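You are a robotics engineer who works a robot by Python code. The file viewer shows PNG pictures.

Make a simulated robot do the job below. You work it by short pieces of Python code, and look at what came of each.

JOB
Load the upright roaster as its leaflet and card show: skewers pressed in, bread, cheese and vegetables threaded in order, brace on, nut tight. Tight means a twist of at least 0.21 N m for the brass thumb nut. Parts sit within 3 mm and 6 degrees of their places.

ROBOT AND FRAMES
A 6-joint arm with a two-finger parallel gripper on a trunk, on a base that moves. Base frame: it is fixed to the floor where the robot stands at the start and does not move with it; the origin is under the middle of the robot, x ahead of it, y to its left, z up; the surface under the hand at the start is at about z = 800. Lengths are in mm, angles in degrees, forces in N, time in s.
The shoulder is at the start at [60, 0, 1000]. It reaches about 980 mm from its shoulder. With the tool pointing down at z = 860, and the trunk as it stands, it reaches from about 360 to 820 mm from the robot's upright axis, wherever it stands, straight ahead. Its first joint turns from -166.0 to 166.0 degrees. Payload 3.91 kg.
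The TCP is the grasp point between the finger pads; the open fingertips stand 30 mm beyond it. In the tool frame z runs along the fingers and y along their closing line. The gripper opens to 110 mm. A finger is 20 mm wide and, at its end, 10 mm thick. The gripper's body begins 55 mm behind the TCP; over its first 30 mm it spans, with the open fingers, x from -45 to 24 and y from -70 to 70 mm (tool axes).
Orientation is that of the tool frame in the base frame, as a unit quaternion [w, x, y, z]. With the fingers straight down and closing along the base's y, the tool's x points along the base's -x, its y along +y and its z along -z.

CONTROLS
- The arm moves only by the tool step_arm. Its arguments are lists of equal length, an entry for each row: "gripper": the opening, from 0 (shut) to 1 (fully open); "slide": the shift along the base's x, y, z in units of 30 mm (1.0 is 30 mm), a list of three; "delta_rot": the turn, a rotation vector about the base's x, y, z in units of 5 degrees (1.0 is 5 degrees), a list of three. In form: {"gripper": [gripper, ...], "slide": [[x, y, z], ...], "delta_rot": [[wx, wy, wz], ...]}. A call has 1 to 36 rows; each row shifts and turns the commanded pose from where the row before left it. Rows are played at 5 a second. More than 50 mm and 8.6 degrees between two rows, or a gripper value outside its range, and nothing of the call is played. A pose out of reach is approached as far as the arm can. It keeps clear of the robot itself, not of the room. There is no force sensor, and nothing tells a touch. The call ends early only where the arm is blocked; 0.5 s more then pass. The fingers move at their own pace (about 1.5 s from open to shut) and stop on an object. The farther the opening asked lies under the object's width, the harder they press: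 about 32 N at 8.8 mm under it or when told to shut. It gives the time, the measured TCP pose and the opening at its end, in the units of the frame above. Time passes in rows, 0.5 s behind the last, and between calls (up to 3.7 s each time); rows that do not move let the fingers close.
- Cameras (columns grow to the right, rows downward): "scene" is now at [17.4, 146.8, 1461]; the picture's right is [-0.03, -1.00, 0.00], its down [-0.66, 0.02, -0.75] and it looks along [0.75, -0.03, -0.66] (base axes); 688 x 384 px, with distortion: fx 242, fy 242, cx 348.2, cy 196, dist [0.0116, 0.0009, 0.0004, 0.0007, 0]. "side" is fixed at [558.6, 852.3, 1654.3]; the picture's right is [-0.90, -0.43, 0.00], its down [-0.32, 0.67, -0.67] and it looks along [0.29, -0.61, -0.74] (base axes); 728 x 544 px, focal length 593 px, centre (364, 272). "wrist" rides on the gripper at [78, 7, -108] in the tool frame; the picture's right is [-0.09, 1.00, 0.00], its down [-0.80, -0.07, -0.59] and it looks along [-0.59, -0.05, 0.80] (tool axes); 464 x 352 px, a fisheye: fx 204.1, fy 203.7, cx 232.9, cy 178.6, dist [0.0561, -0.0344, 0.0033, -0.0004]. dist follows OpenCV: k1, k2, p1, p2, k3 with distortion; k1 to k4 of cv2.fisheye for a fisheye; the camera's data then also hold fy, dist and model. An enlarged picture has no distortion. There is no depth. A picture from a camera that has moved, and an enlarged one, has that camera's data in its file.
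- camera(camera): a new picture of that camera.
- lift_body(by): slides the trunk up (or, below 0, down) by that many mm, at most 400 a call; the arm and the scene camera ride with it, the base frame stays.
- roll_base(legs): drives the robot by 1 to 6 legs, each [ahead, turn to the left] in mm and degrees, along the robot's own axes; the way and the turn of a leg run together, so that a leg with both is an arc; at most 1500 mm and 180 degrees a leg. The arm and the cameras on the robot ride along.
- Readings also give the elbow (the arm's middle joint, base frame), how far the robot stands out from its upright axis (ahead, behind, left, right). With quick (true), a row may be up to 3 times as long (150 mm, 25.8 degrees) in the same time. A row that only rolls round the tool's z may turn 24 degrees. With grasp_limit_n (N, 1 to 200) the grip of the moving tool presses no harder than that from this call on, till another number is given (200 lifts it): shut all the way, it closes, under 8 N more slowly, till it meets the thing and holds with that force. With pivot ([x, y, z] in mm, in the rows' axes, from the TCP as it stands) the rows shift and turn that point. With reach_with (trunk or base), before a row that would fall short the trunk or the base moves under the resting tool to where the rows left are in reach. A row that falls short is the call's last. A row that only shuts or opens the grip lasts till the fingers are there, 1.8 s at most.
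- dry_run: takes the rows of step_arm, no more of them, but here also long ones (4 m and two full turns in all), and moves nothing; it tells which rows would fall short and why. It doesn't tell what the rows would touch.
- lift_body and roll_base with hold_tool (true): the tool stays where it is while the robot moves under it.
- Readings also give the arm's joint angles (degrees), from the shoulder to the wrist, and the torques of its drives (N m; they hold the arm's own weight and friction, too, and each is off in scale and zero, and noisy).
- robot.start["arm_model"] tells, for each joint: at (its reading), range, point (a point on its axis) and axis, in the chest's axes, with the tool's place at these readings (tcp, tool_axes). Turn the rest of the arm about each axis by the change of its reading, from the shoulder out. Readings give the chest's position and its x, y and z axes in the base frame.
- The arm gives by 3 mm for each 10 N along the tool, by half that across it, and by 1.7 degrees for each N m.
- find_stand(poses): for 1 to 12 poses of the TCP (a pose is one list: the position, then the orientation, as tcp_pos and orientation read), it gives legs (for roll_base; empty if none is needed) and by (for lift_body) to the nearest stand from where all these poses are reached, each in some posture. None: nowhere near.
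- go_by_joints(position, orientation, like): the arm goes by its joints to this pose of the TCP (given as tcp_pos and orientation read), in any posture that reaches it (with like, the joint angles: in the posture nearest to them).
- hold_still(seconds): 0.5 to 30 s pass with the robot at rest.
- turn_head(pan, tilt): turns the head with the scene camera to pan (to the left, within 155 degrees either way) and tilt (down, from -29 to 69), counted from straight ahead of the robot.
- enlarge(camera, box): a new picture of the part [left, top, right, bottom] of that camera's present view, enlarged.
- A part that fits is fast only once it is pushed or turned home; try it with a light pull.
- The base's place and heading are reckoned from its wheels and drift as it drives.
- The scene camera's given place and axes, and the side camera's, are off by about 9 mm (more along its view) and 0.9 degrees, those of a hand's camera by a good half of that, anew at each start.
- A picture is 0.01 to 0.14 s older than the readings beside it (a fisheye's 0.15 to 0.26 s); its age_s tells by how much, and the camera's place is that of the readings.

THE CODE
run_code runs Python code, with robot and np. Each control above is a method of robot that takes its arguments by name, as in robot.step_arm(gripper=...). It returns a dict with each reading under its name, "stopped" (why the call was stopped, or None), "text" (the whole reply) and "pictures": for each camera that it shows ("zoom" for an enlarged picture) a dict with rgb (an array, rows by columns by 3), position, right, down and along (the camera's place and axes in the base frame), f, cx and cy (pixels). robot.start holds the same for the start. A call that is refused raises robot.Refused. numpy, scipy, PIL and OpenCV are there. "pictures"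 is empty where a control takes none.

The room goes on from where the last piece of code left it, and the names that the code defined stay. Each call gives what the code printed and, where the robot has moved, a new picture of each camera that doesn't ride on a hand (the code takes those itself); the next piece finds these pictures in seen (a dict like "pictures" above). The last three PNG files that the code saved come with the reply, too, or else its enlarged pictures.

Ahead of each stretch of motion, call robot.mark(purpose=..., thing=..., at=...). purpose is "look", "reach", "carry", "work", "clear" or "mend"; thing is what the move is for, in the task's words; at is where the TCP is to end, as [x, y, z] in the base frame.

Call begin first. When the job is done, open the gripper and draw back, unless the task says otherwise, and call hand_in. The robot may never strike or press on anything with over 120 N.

Request:
begin()

```text
The code runs in /workdir/runs/start0.
time_s: 0.0
tcp_pos: [447.9, 112.1, 1048.9]
orientation: [0.0, -0.001, 1.0, 0.0]
grip_width: 109.8
joint angles: [-16.0, 3.3, 0.0, 115.1, 0.0, 61.6, 16.0]
joint torques: [-1.61, -14.13, 0.31, -10.59, 0.16, 0.0, 0.06]
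elbow: [118.4, 17.9, 1398.7]
trunk travel left (down, up): [-425.0, 185.0]
robot x, y, heading: [0.5, 1.0, -0.0]
stands out: [500.0, 260.0, 263.0, 263.0]
chest position: [0.5, -0.6, 999.7]
chest axes: [[1.0, 0.0, -0.0001], [0.0, 1.0, 0.0], [0.0001, 0.0, 1.0]]
head pan, tilt: [-2.0, 41.2]
at 0 s; pictures: scene, side
```

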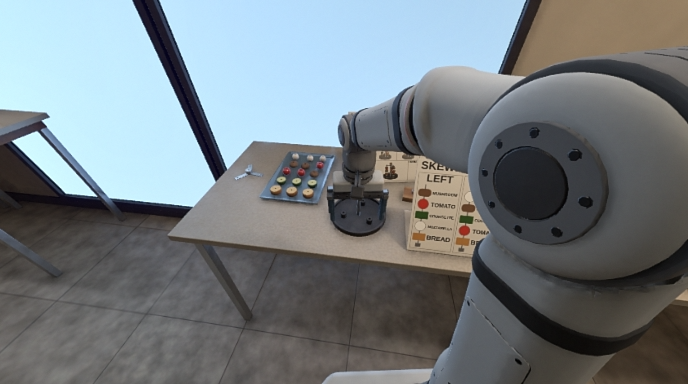

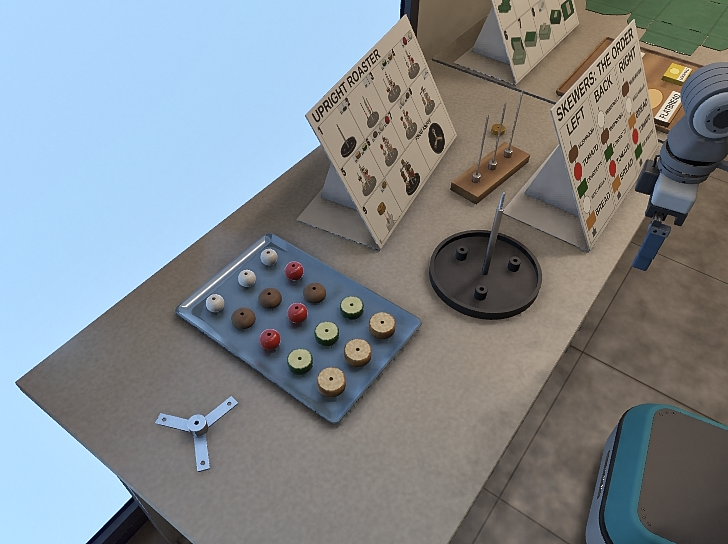

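```python
from PIL import Image
import cv2
print(robot.start.keys())
print(robot.start['arm_model'])
for k,v in robot.start['pictures'].items():
    print(k,{a:b for a,b in v.items() if a!='rgb'})
r=robot.enlarge(camera='side',box=[295,5,470,255])
r2=robot.enlarge(camera='side',box=[535,10,675,255])
r3=robot.enlarge(camera='scene',box=[395,140,500,270])
print(r['text'])
```

```text
dict_keys(['stopped', 'text', 'time_s', 'tcp_pos', 'orientation', 'grip_width', 'joint angles', 'joint torques', 'elbow', 'trunk travel left (down, up)', 'robot x, y, heading', 'stands out', 'chest position', 'chest axes', 'head pan, tilt', 'pictures', 'arm_model'])
{'at': [-16.02, 3.29, 0.0, 115.14, 0.0, 61.57, 16.02], 'range': [[-164.0, 164.0], [-84.0, 118.0], [0.0, 0.0], [2.0, 147.0], [-164.0, 164.0], [-115.0, 115.0], [-172.0, 172.0]], 'point': [[59.9, 0.0, -159.8], [59.9, 0.0, 0.2], [66.5, 1.9, 120.0], [118.3, 16.7, 397.3], [235.6, 50.4, 374.2], [448.3, 111.5, 254.4], [448.3, 111.5, 184.4]], 'axis': [[0.0001, 0.0, -1.0], [-0.2759, 0.9612, 0.0], [0.0, 0.0, 0.0], [-0.2759, 0.9612, 0.0], [0.8453, 0.2427, -0.4761], [-0.276, 0.9612, 0.0], [0.0, 0.0, -1.0]], 'slides': [False, False, False, False, False, False, False], 'tcp': [448.3, 111.5, 49.4], 'tool_axes': [[-1.0, 0.0, 0.0], [0.0, 1.0, 0.0], [0.0, 0.0, -1.0]]}
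scene {'position': array([  17.4,  146.8, 1461. ]), 'right': array([-0.0348, -0.9994,  0.    ]), 'down': array([-0.6579,  0.0229, -0.7527]), 'along': array([ 0.7523, -0.0262, -0.6583]), 'f': 242.0, 'cx': 348.2, 'cy': 196.0, 'fy': 242.0, 'dist': array([0.0116, 0.0009, 0.0004, 0.0007, 0.    ]), 'model': 'radial', 'age_s': 0.039}
wrist {'position': array([ 372.1,  118.2, 1156. ]), 'right': array([8.740e-02, 9.962e-01, 3.000e-04]), 'down': array([ 0.8009, -0.0704,  0.5948]), 'along': array([ 0.5925, -0.0517, -0.8039]), 'f': 204.1, 'cx': 232.9, 'cy': 178.6, 'fy': 203.7, 'dist': array([ 0.0561, -0.0344,  0.0033, -0.0004]), 'model': 'fisheye', 'age_s': 0.23}
side {'position': array([ 558.6,  852.3, 1654.3]), 'right': array([-0.9044, -0.4266,  0.    ]), 'down': array([-0.3162,  0.6704, -0.6713]), 'along': array([ 0.2864, -0.6071, -0.7412]), 'f': 592.7, 'cx': 364.0, 'cy': 272.0, 'age_s': 0.057}
2.18 times; it has an f, cx and cy of its own
at 0 s; pictures: 002_zoom.png, 003_zoom.png, 004_zoom.png
```

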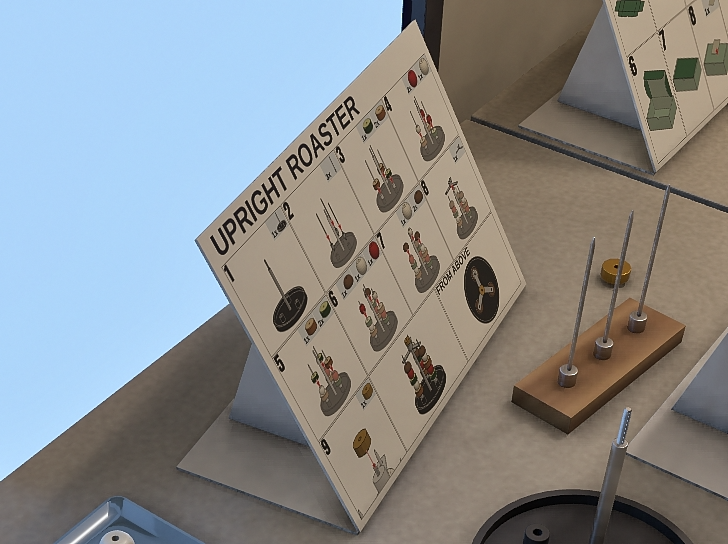

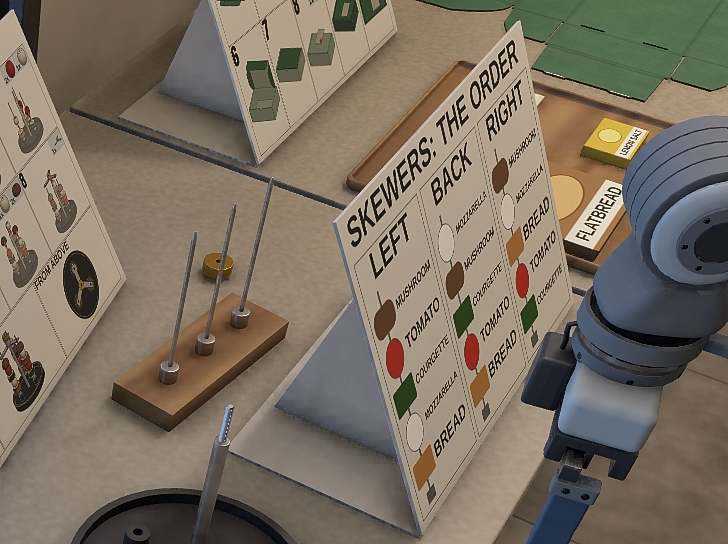

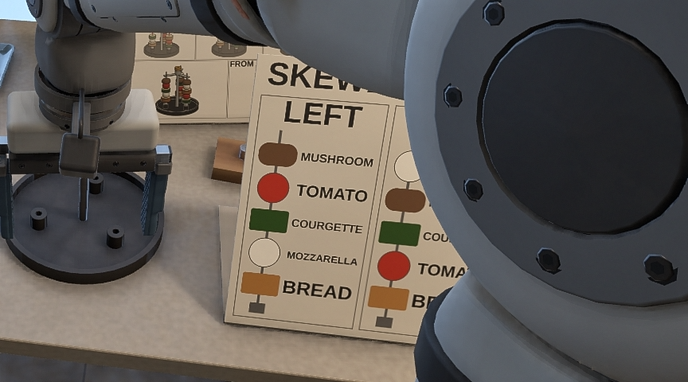

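```python
def save(img,name,scale=1):
    im=Image.fromarray(np.asarray(img).astype(np.uint8))
    if scale!=1: im=im.resize((int(im.width*scale),int(im.height*scale)),Image.LANCZOS)
    im.save(name)
def Z(cam,box):
    return robot.enlarge(camera=cam,box=[int(b) for b in box])['pictures']['zoom']
# rectify leaflet from several 6x zooms
def mosaic(cam,box,w,h):
    tiles=[]
    ys=np.arange(box[1],box[3],h*0.9); xs=np.arange(box[0],box[2],w*0.9)
    for y in ys:
        for x in xs:
            tiles.append(Z(cam,[x,y,x+w,y+h]))
    return tiles
S=robot.start['pictures']['side']
tiles=mosaic('side',[300,10,460,250],121,91)
print(len(tiles),{a:b for a,b in tiles[0].items() if a!='rgb'})
def proj(c,P):
    P=np.asarray(P,float); d=P-c['position']
    x=d@c['right'];y=d@c['down'];z=d@c['along']
    xn=x/z;yn=y/z
    fy=c.get('fy',c['f'])
    m=c.get('model')
    if m=='radial':
        k1,k2,p1,p2,k3=c['dist'];r2=xn*xn+yn*yn
        s=1+k1*r2+k2*r2*r2+k3*r2**3
        xn,yn=xn*s+2*p1*xn*yn+p2*(r2+2*xn*xn),yn*s+p1*(r2+2*yn*yn)+2*p2*xn*yn
    elif m=='fisheye':
        k=c['dist'];rr=np.sqrt(x*x+y*y);th=np.arctan2(rr,z)
        td=th*(1+k[0]*th**2+k[1]*th**4+k[2]*th**6+k[3]*th**8)
        xn=x/np.maximum(rr,1e-9)*td;yn=y/np.maximum(rr,1e-9)*td
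    return np.stack([c['f']*xn+c['cx'],fy*yn+c['cy']],-1)
def ray(c,uv):
    uv=np.asarray(uv,float);fy=c.get('fy',c['f'])
    xn=(uv[...,0]-c['cx'])/c['f'];yn=(uv[...,1]-c['cy'])/fy
    m=c.get('model')
    if m=='radial':
        k1,k2,p1,p2,k3=c['dist'];x,y=xn.copy(),yn.copy()
        for _ in range(20):
            r2=x*x+y*y;s=1+k1*r2+k2*r2*r2+k3*r2**3
            x=(xn-2*p1*x*y-p2*(r2+2*x*x))/s;y=(yn-p1*(r2+2*y*y)-2*p2*x*y)/s
        xn,yn=x,y
    elif m=='fisheye':
        k=c['dist'];td=np.sqrt(xn*xn+yn*yn);th=td.copy()
        for _ in range(20):
            th=td/(1+k[0]*th**2+k[1]*th**4+k[2]*th**6+k[3]*th**8)
        s=np.tan(th)/np.maximum(td,1e-9);xn=xn*s;yn=yn*s
    d=xn[...,None]*c['right']+yn[...,None]*c['down']+c['along']
    return d/np.linalg.norm(d,axis=-1,keepdims=True)
def onz(c,uv,z):
    d=ray(c,uv);t=(z-c['position'][2])/d[...,2]
    return c['position']+d*np.asarray(t)[...,None]
# leaflet corners in side image
src=np.float32([[306,115],[406,15],[457,136],[381,250]])
W,H=1600,1300
Hm=cv2.getPerspectiveTransform(np.float32([[0,0],[W,0],[W,H],[0,H]]),src)
gx,gy=np.meshgrid(np.arange(W),np.arange(H))
uv=cv2.perspectiveTransform(np.stack([gx,gy],-1).reshape(-1,1,2).astype(np.float32),Hm).reshape(H,W,2)
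P=S['position']+1000*ray(S,uv)
out=np.zeros((H,W,3),np.uint8)
for t in tiles:
    q=proj(t,P).astype(np.float32)
    h,w=t['rgb'].shape[:2]
    m=(q[...,0]>2)&(q[...,0]<w-3)&(q[...,1]>2)&(q[...,1]<h-3)
    o=cv2.remap(np.ascontiguousarray(t['rgb']),q[...,0],q[...,1],cv2.INTER_CUBIC)
    out[m]=o[m]
save(out,'leaflet.png')
w=robot.camera(camera='wrist')['pictures']['wrist']
save(w['rgb'],'w0.png',2)
```

```text
6 {'position': array([ 558.6,  852.3, 1654.3]), 'right': array([-0.9044, -0.4266,  0.    ]), 'down': array([-0.3162,  0.6704, -0.6713]), 'along': array([ 0.2864, -0.6071, -0.7412]), 'f': 3543.0, 'cx': 384.9, 'cy': 1566.2, 'age_s': 0.057}
at 0 s; pictures: leaflet.png, w0.png
```

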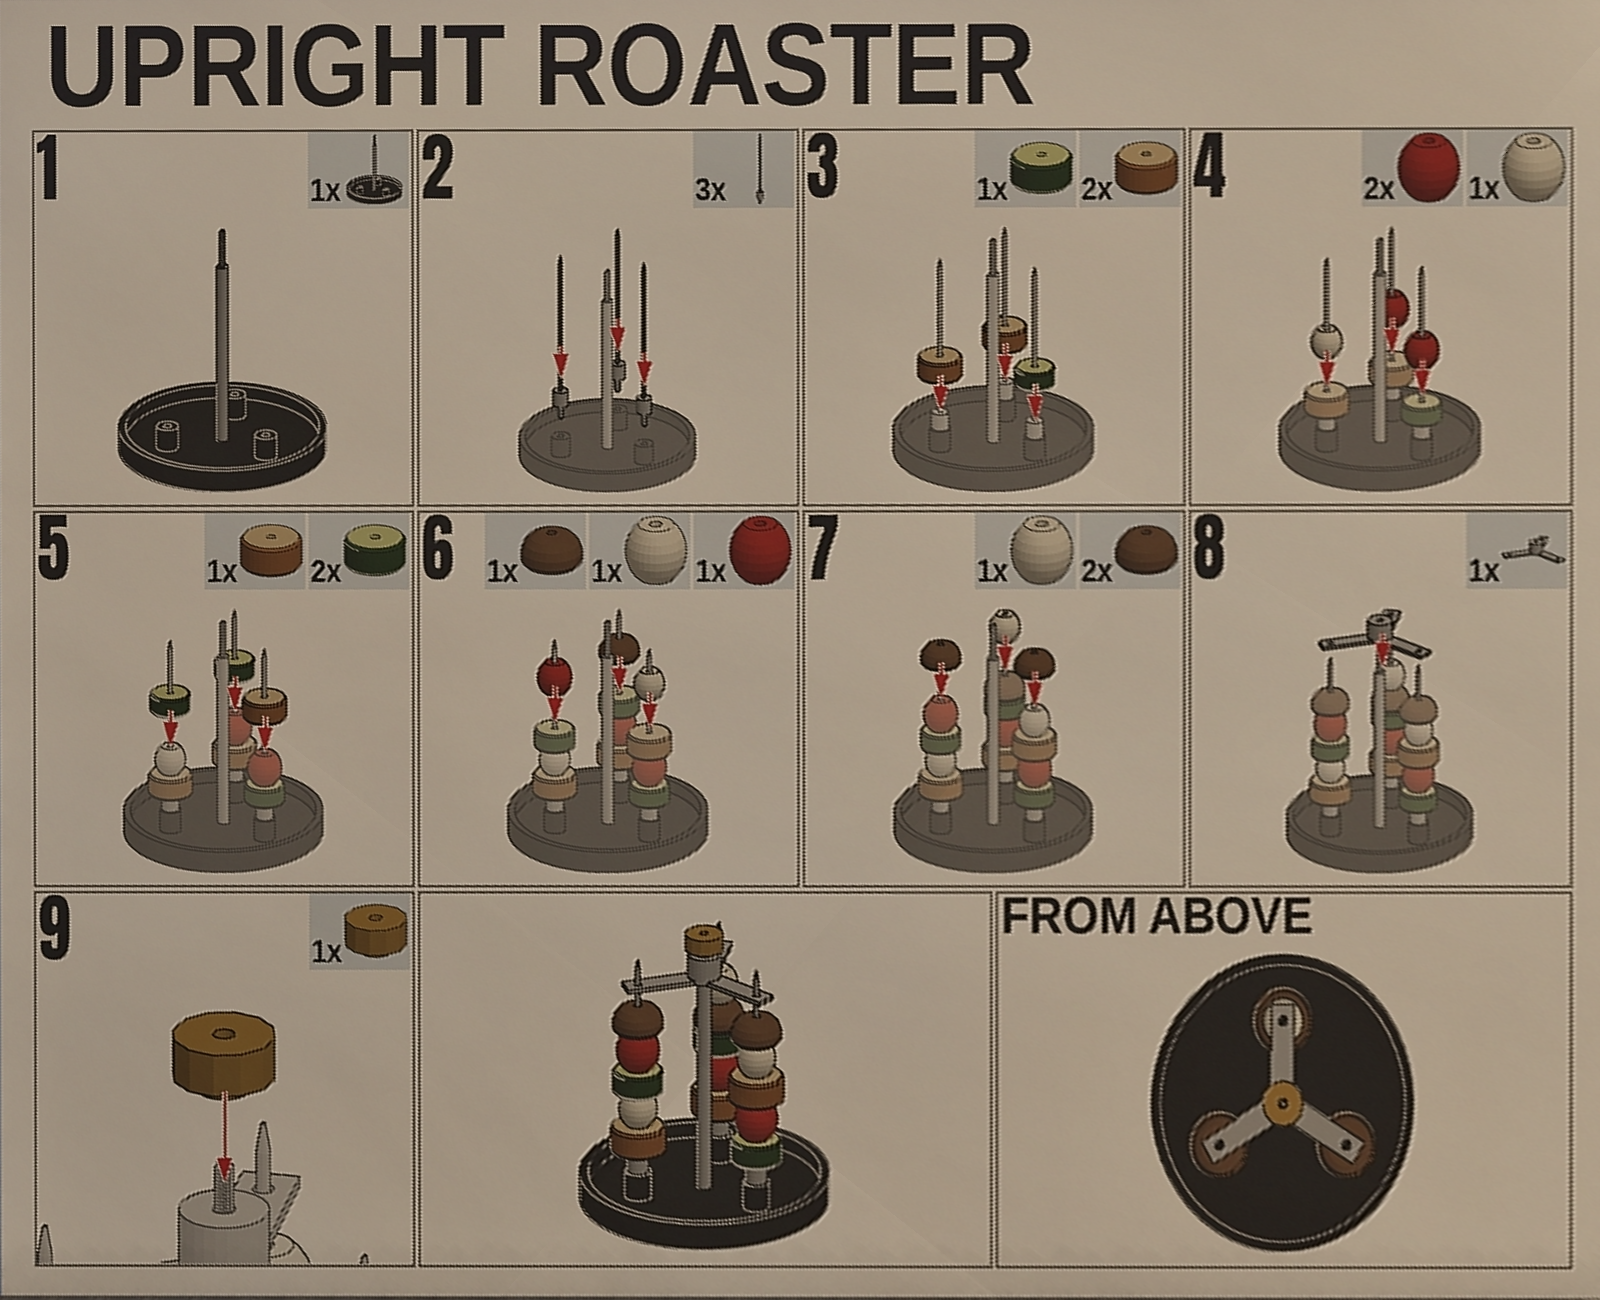

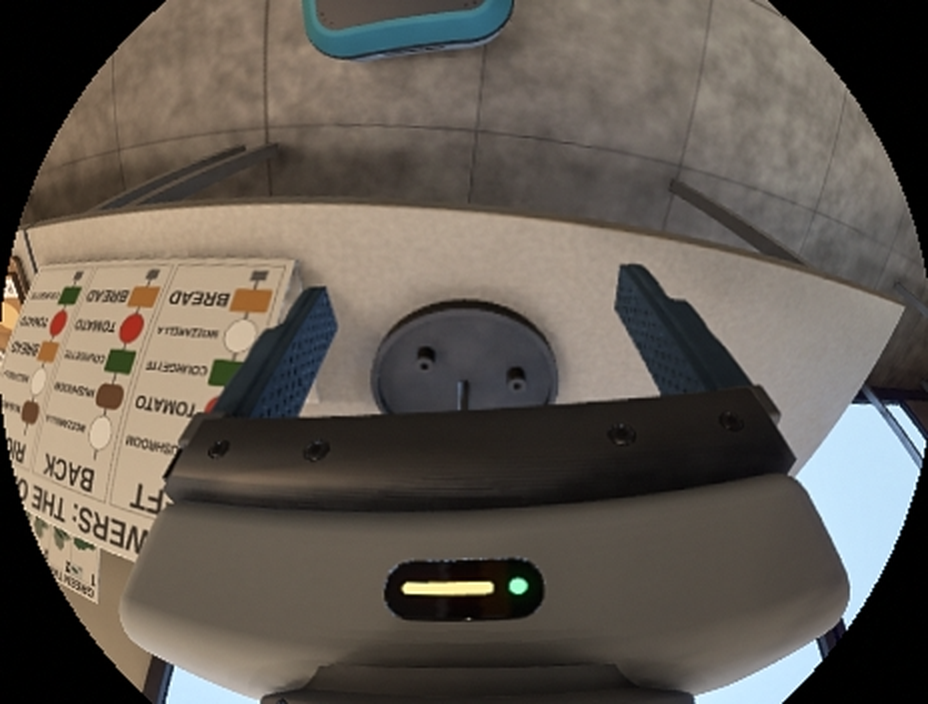

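```python
zs={}
zs['side_base']=Z('side',[400,185,580,320])
zs['side_rack']=Z('side',[420,85,580,205])
zs['side_tray']=Z('side',[165,225,435,427])
for k in ['side_base','side_rack','side_tray']:
    save(zs[k]['rgb'],k+'.png',2)
```

```text
at 0 s; pictures: side_base.png, side_rack.png, side_tray.png
```

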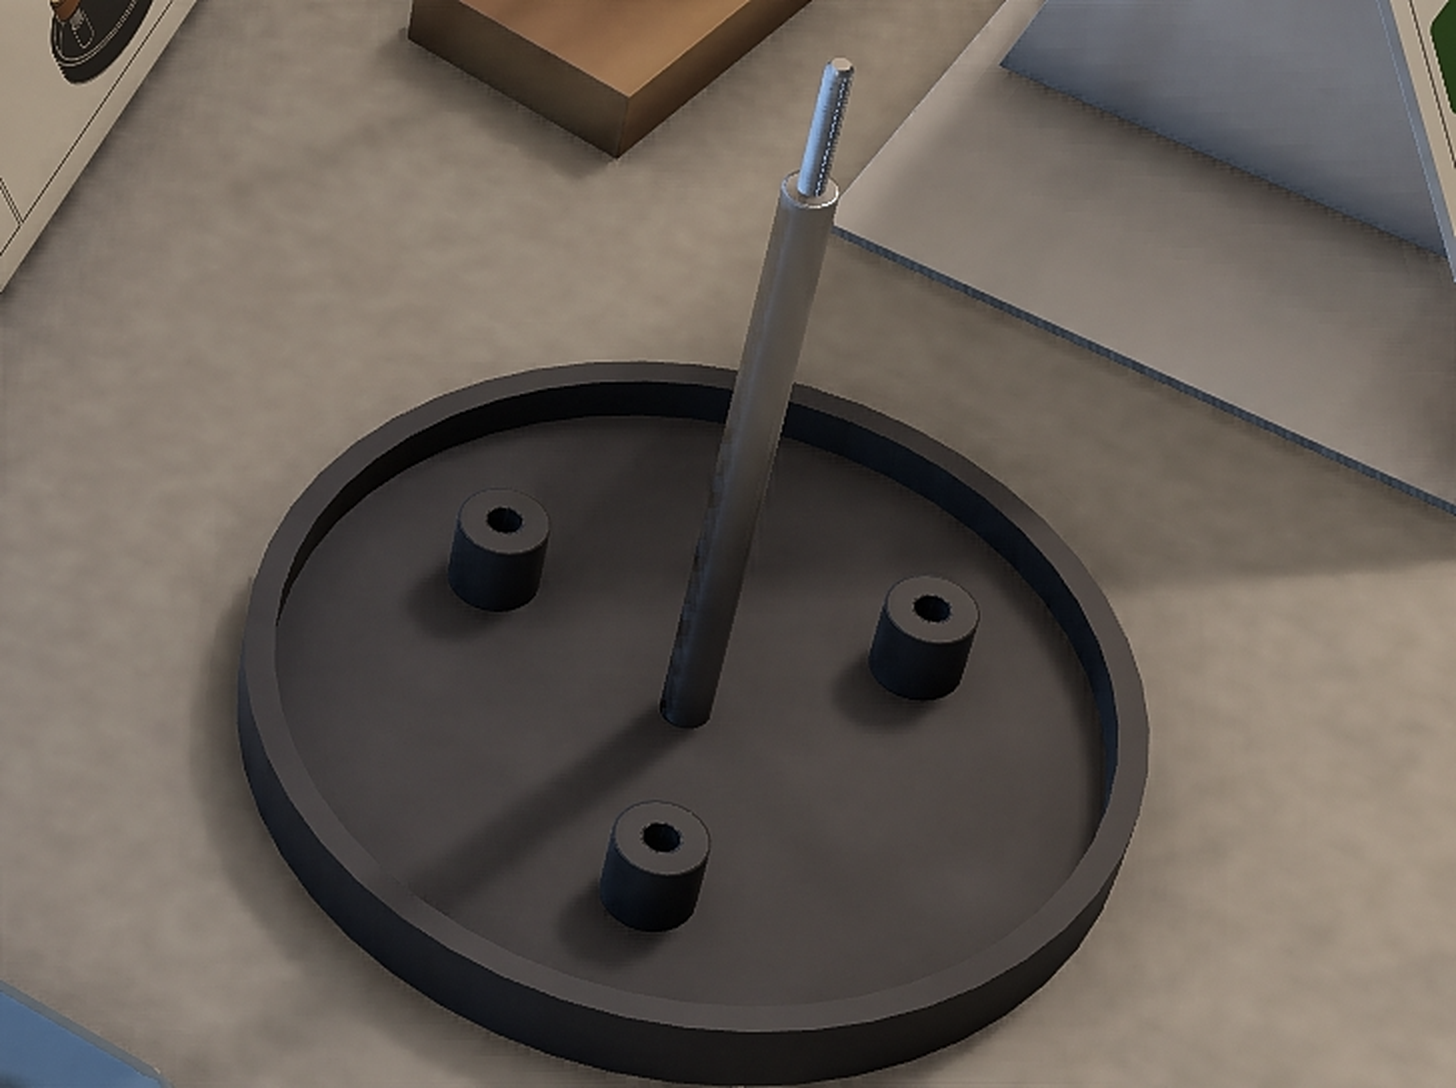

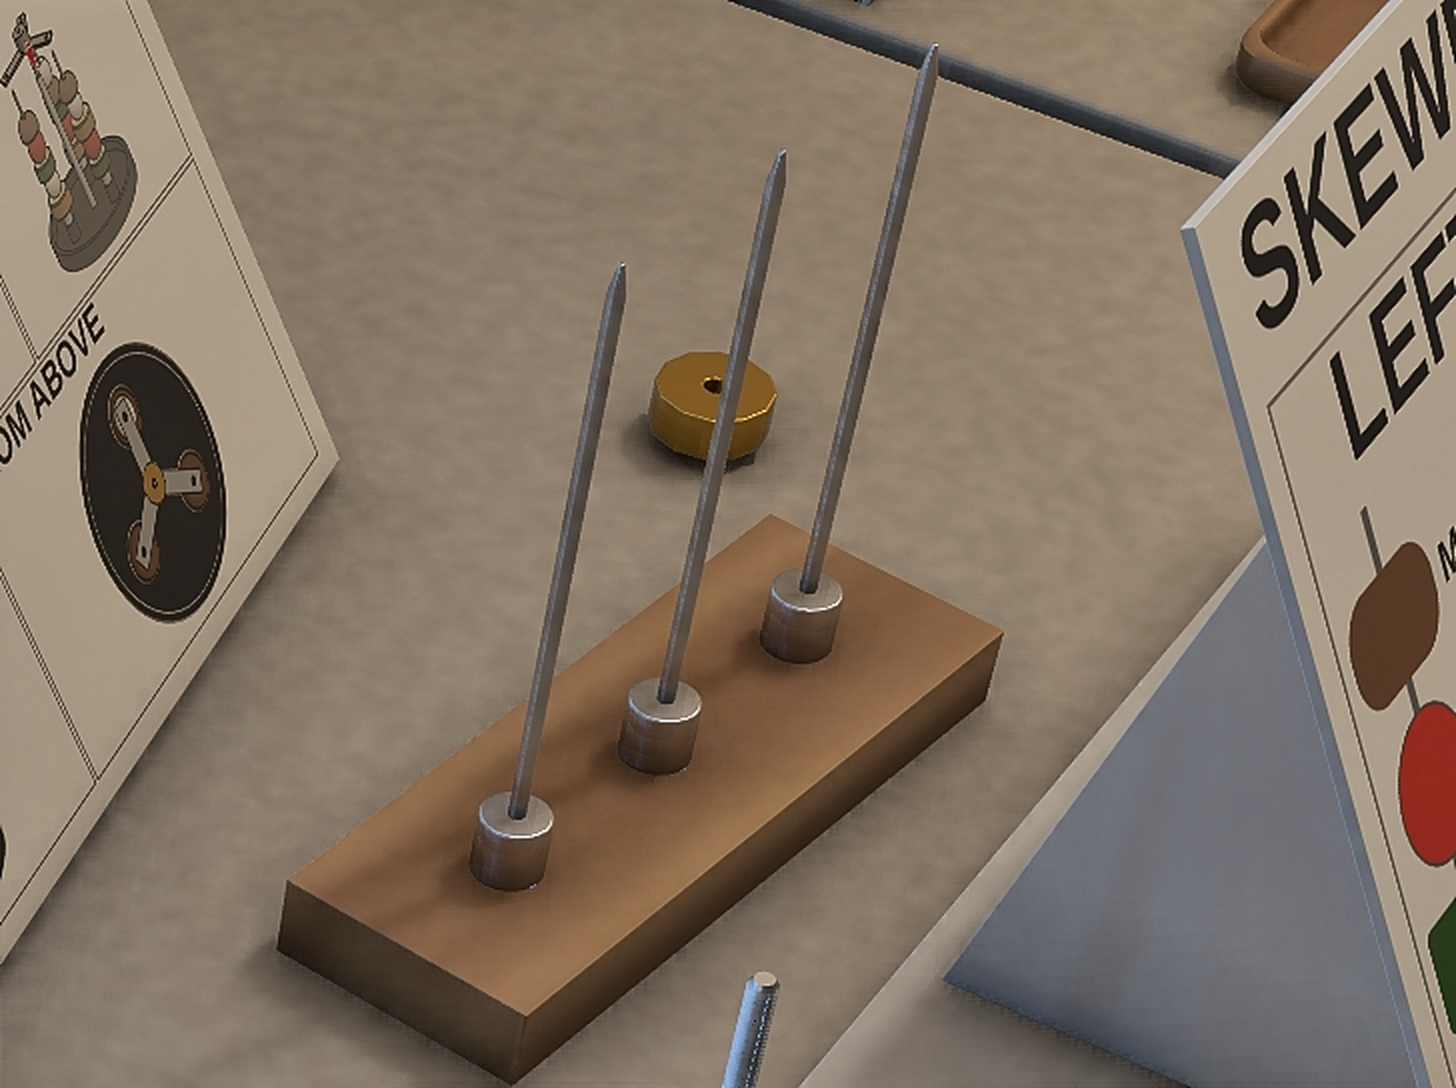

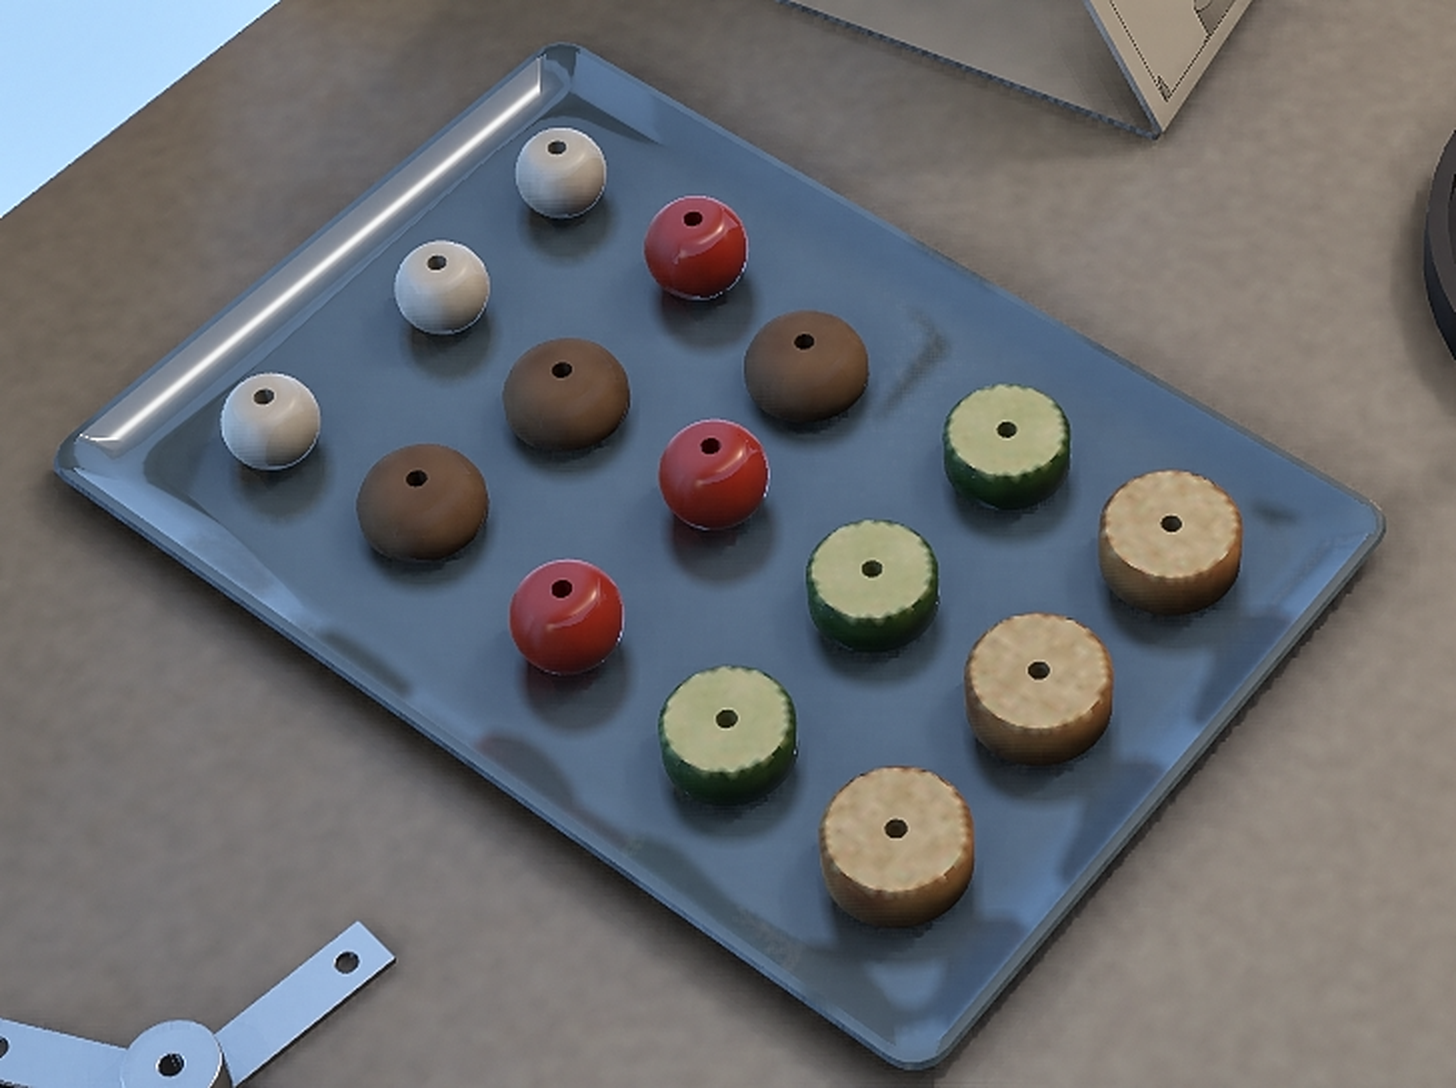

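```python
zs['sc_base']=Z('scene',[305,170,425,240])
zs['sc_tray']=Z('scene',[225,143,345,210])
zs['side_brace']=Z('side',[135,385,256,476])
for k in ['sc_base','sc_tray','side_brace']:
    save(zs[k]['rgb'],k+'.png',2)
```

```text
at 0 s; pictures: sc_base.png, sc_tray.png, side_brace.png
```

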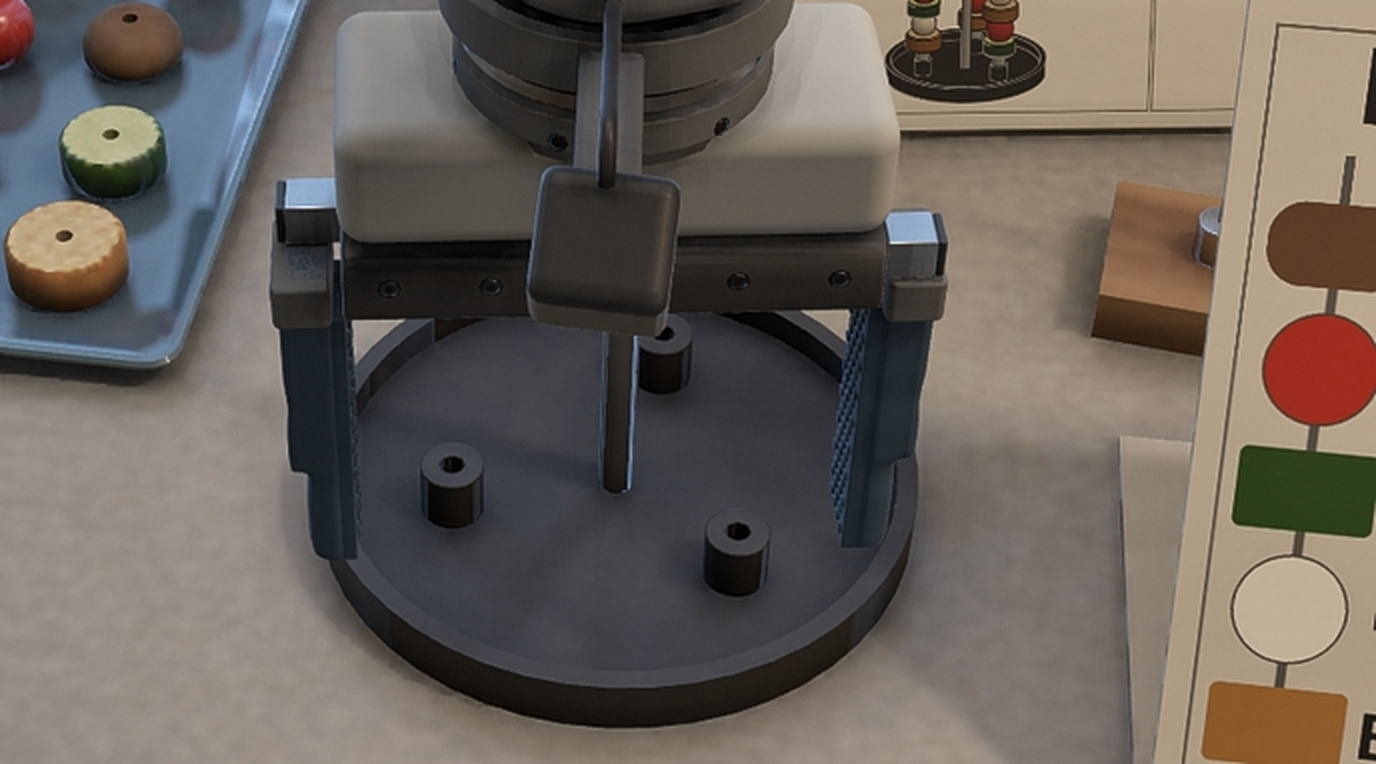

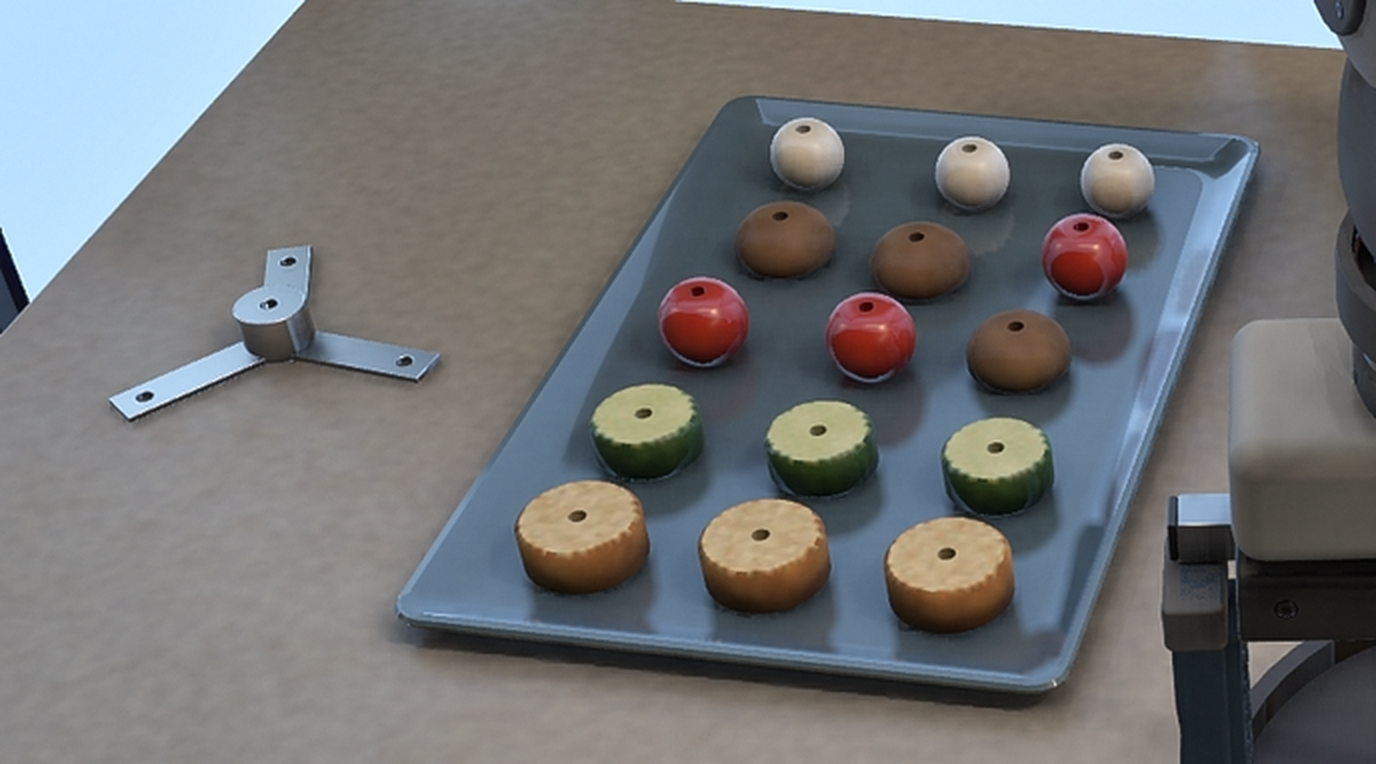

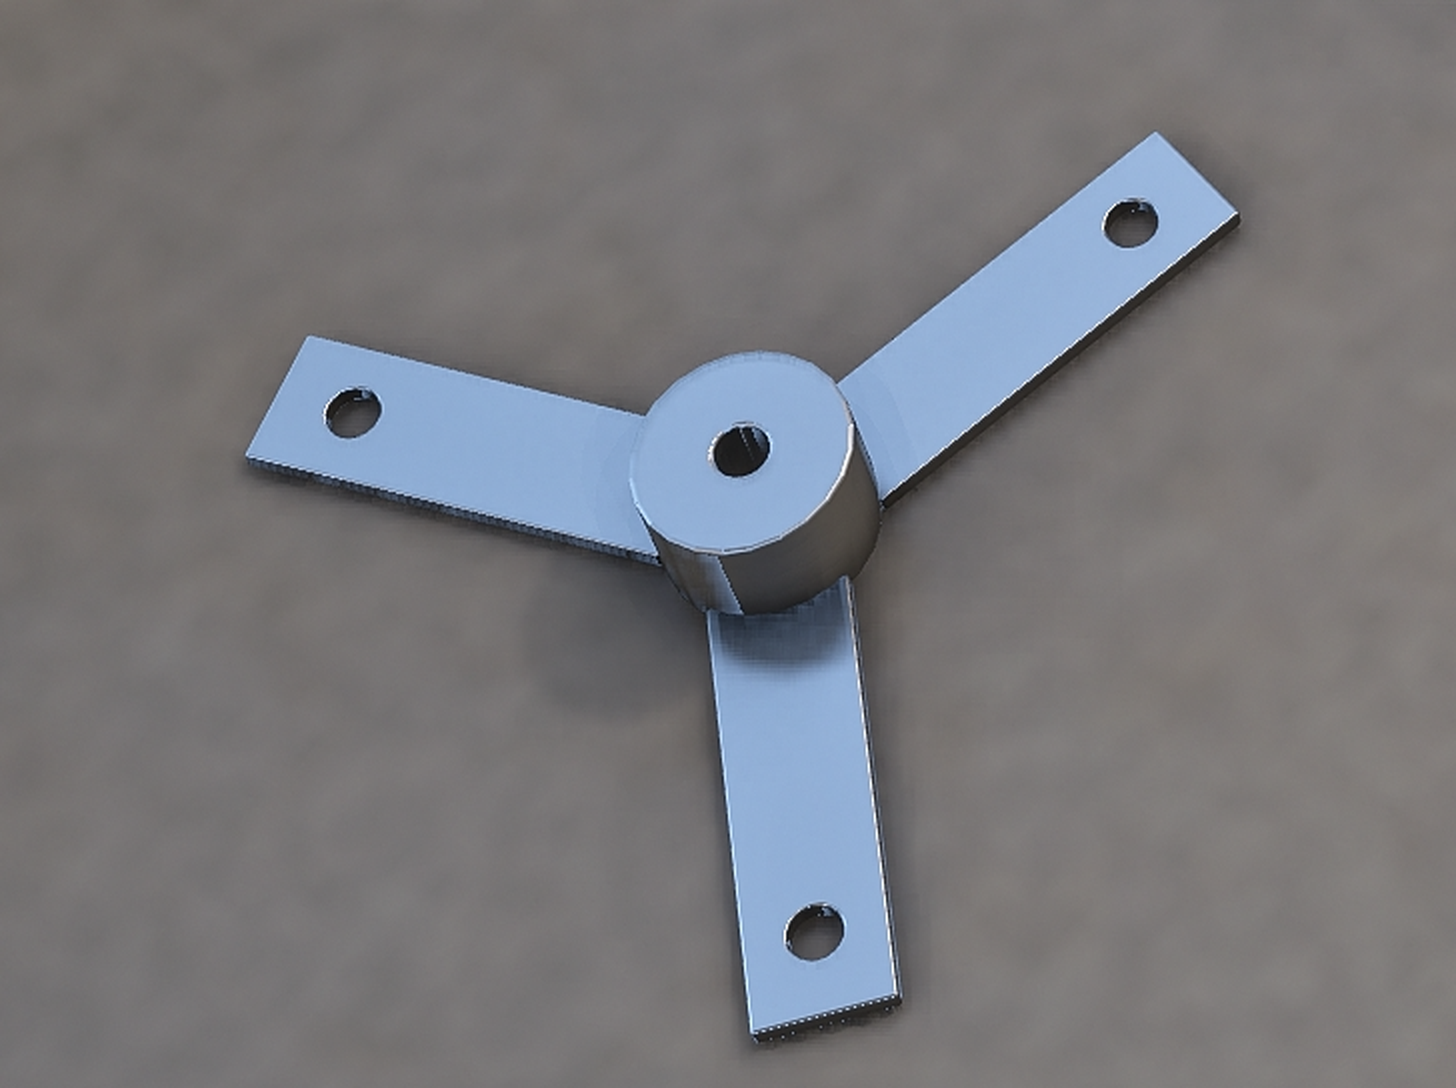

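```python
np.set_printoptions(precision=2,suppress=True,linewidth=160)
def tri(obs):
    A=np.zeros((3,3));b=np.zeros(3)
    for c,uv in obs:
        d=ray(c,np.array(uv,float));M=np.eye(3)-np.outer(d,d);A+=M;b+=M@c['position']
    P=np.linalg.solve(A,b)
    e=[np.linalg.norm(np.cross(P-c['position'],ray(c,np.array(uv,float)))) for c,uv in obs]
    return P,np.array(e)
food_side={'mozL':(263.5,396.5),'mozM':(436.5,262.5),'mozR':(556.5,147.5),
'musL':(416.5,478.5),'musM':(561.5,370),'tomR':(693,218.5),
'tomL':(562,588),'tomM':(710,445.5),'musR':(803.5,341.5),
'couL':(726.5,718.5),'couM':(871.5,568.5),'couR':(1006.5,429),
'breL':(896,828.5),'breM':(1038.5,670),'breR':(1171,523.5)}
food_sc={'mozL':(803,129),'mozM':(969,148),'mozR':(1116,155),
'musL':(780.5,216),'musM':(917,237),'tomR':(1081,226.5),
'tomL':(698,291),'tomM':(866,306),'musR':(1016,326.5),
'couL':(643,413),'couM':(818,430),'couR':(995,447.5),
'breL':(577,515.5),'breM':(760.5,534.5),'breR':(947,553.5)}
OBS={}
for k in food_side:
    OBS[k]=[(zs['side_tray'],np.array(food_side[k])/2),(zs['sc_tray'],np.array(food_sc[k])/2)]
for k,a,b in [('hub',(740,449),(268,303.5)),('bh1',(352.5,411.5),(288,261)),('bh2',(1130,222.5),(404,360.5)),('bh3',(814,931.5),(144.5,396.5))]:
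    OBS[k]=[(zs['side_brace'],np.array(a)/2),(zs['sc_tray'],np.array(b)/2)]
for k,a,b in [('sL',(660.5,837),(451.5,464)),('sR',(932,608),(737.5,530.5)),('sB',(504,520),(664,333))]:
    OBS[k]=[(zs['side_base'],np.array(a)/2),(zs['sc_base'],np.array(b)/2)]
for k,a,b in [('blk1',(289,881),(1118,182)),('blk2',(526,1016),(1099,294)),('blk3',(513,1085),(1091,336))]:
    OBS[k]=[(zs['side_rack'],np.array(a)/2),(zs['sc_base'],np.array(b)/2)]
OBS['cardfoot']=[(zs['side_base'],np.array((833,226))/2),(zs['sc_base'],np.array((1119,436))/2)]
for k,o in OBS.items():
    print(k,*tri(o))
zs['side_grip']=Z('side',[607,180,728,275]);save(zs['side_grip']['rgb'],'a.png',2)
zs['w0']=Z('wrist',[130,110,350,230]);save(zs['w0']['rgb'],'b.png',3)
print({a:b for a,b in zs['w0'].items() if a!='rgb'},zs['w0']['rgb'].shape)
```

```text
mozL [1078.97  366.59  832.55] [14.63 14.63]
mozM [1059.33  292.7   833.63] [14.64 14.64]
mozR [1050.54  229.    834.35] [14.67 14.67]
musL [1018.77  369.34  826.  ] [13.85 13.85]
musM [999.91 310.16 826.71] [13.86 13.86]
tomR [988.24 240.47 838.34] [14.04 14.04]
tomL [948.86 391.48 835.56] [12.99 12.99]
tomM [934.71 322.93 836.73] [13.08 13.08]
musR [932.81 264.32 827.13] [13.38 13.38]
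couL [883.73 404.43 823.17] [12.28 12.28]
couM [869.59 335.58 824.19] [12.37 12.37]
couR [855.23 267.02 825.43] [12.6 12.6]
breL [818.43 417.12 824.88] [11.45 11.45]
breM [804.38 348.18 825.8 ] [11.58 11.58]
breR [790.24 279.41 826.82] [11.6 11.6]
hub [970.83 571.94 817.8 ] [12.8 12.8]
bh1 [1028.47  583.66  800.53] [13.33 13.33]
bh2 [951.86 516.44 801.47] [12.68 12.68]
bh3 [932.68 615.57 799.25] [12.22 12.22]
sL [657.43 136.75 832.35] [10.77 10.77]
sR [621.6   43.48 834.04] [10.67 10.67]
sB [721.32  59.27 833.06] [11.66 11.66]
blk1 [ 808.25 -123.93  829.55] [13.65 13.65]
blk2 [ 742.64 -102.75  829.36] [12.78 12.78]
blk3 [ 742.64 -102.82  808.38] [12.65 12.65]
cardfoot [684.02 -99.59 812.  ] [11.04 11.04]
{'position': array([ 372.1,  118.2, 1156. ]), 'right': array([0.09, 1.  , 0.  ]), 'down': array([ 0.8 , -0.07,  0.59]), 'along': array([ 0.59, -0.05, -0.8 ]), 'f': 378.8, 'cx': 213.8, 'cy': 251.2, 'age_s': 0.23} (464, 464, 3)
at 0 s; pictures: a.png, b.png
```

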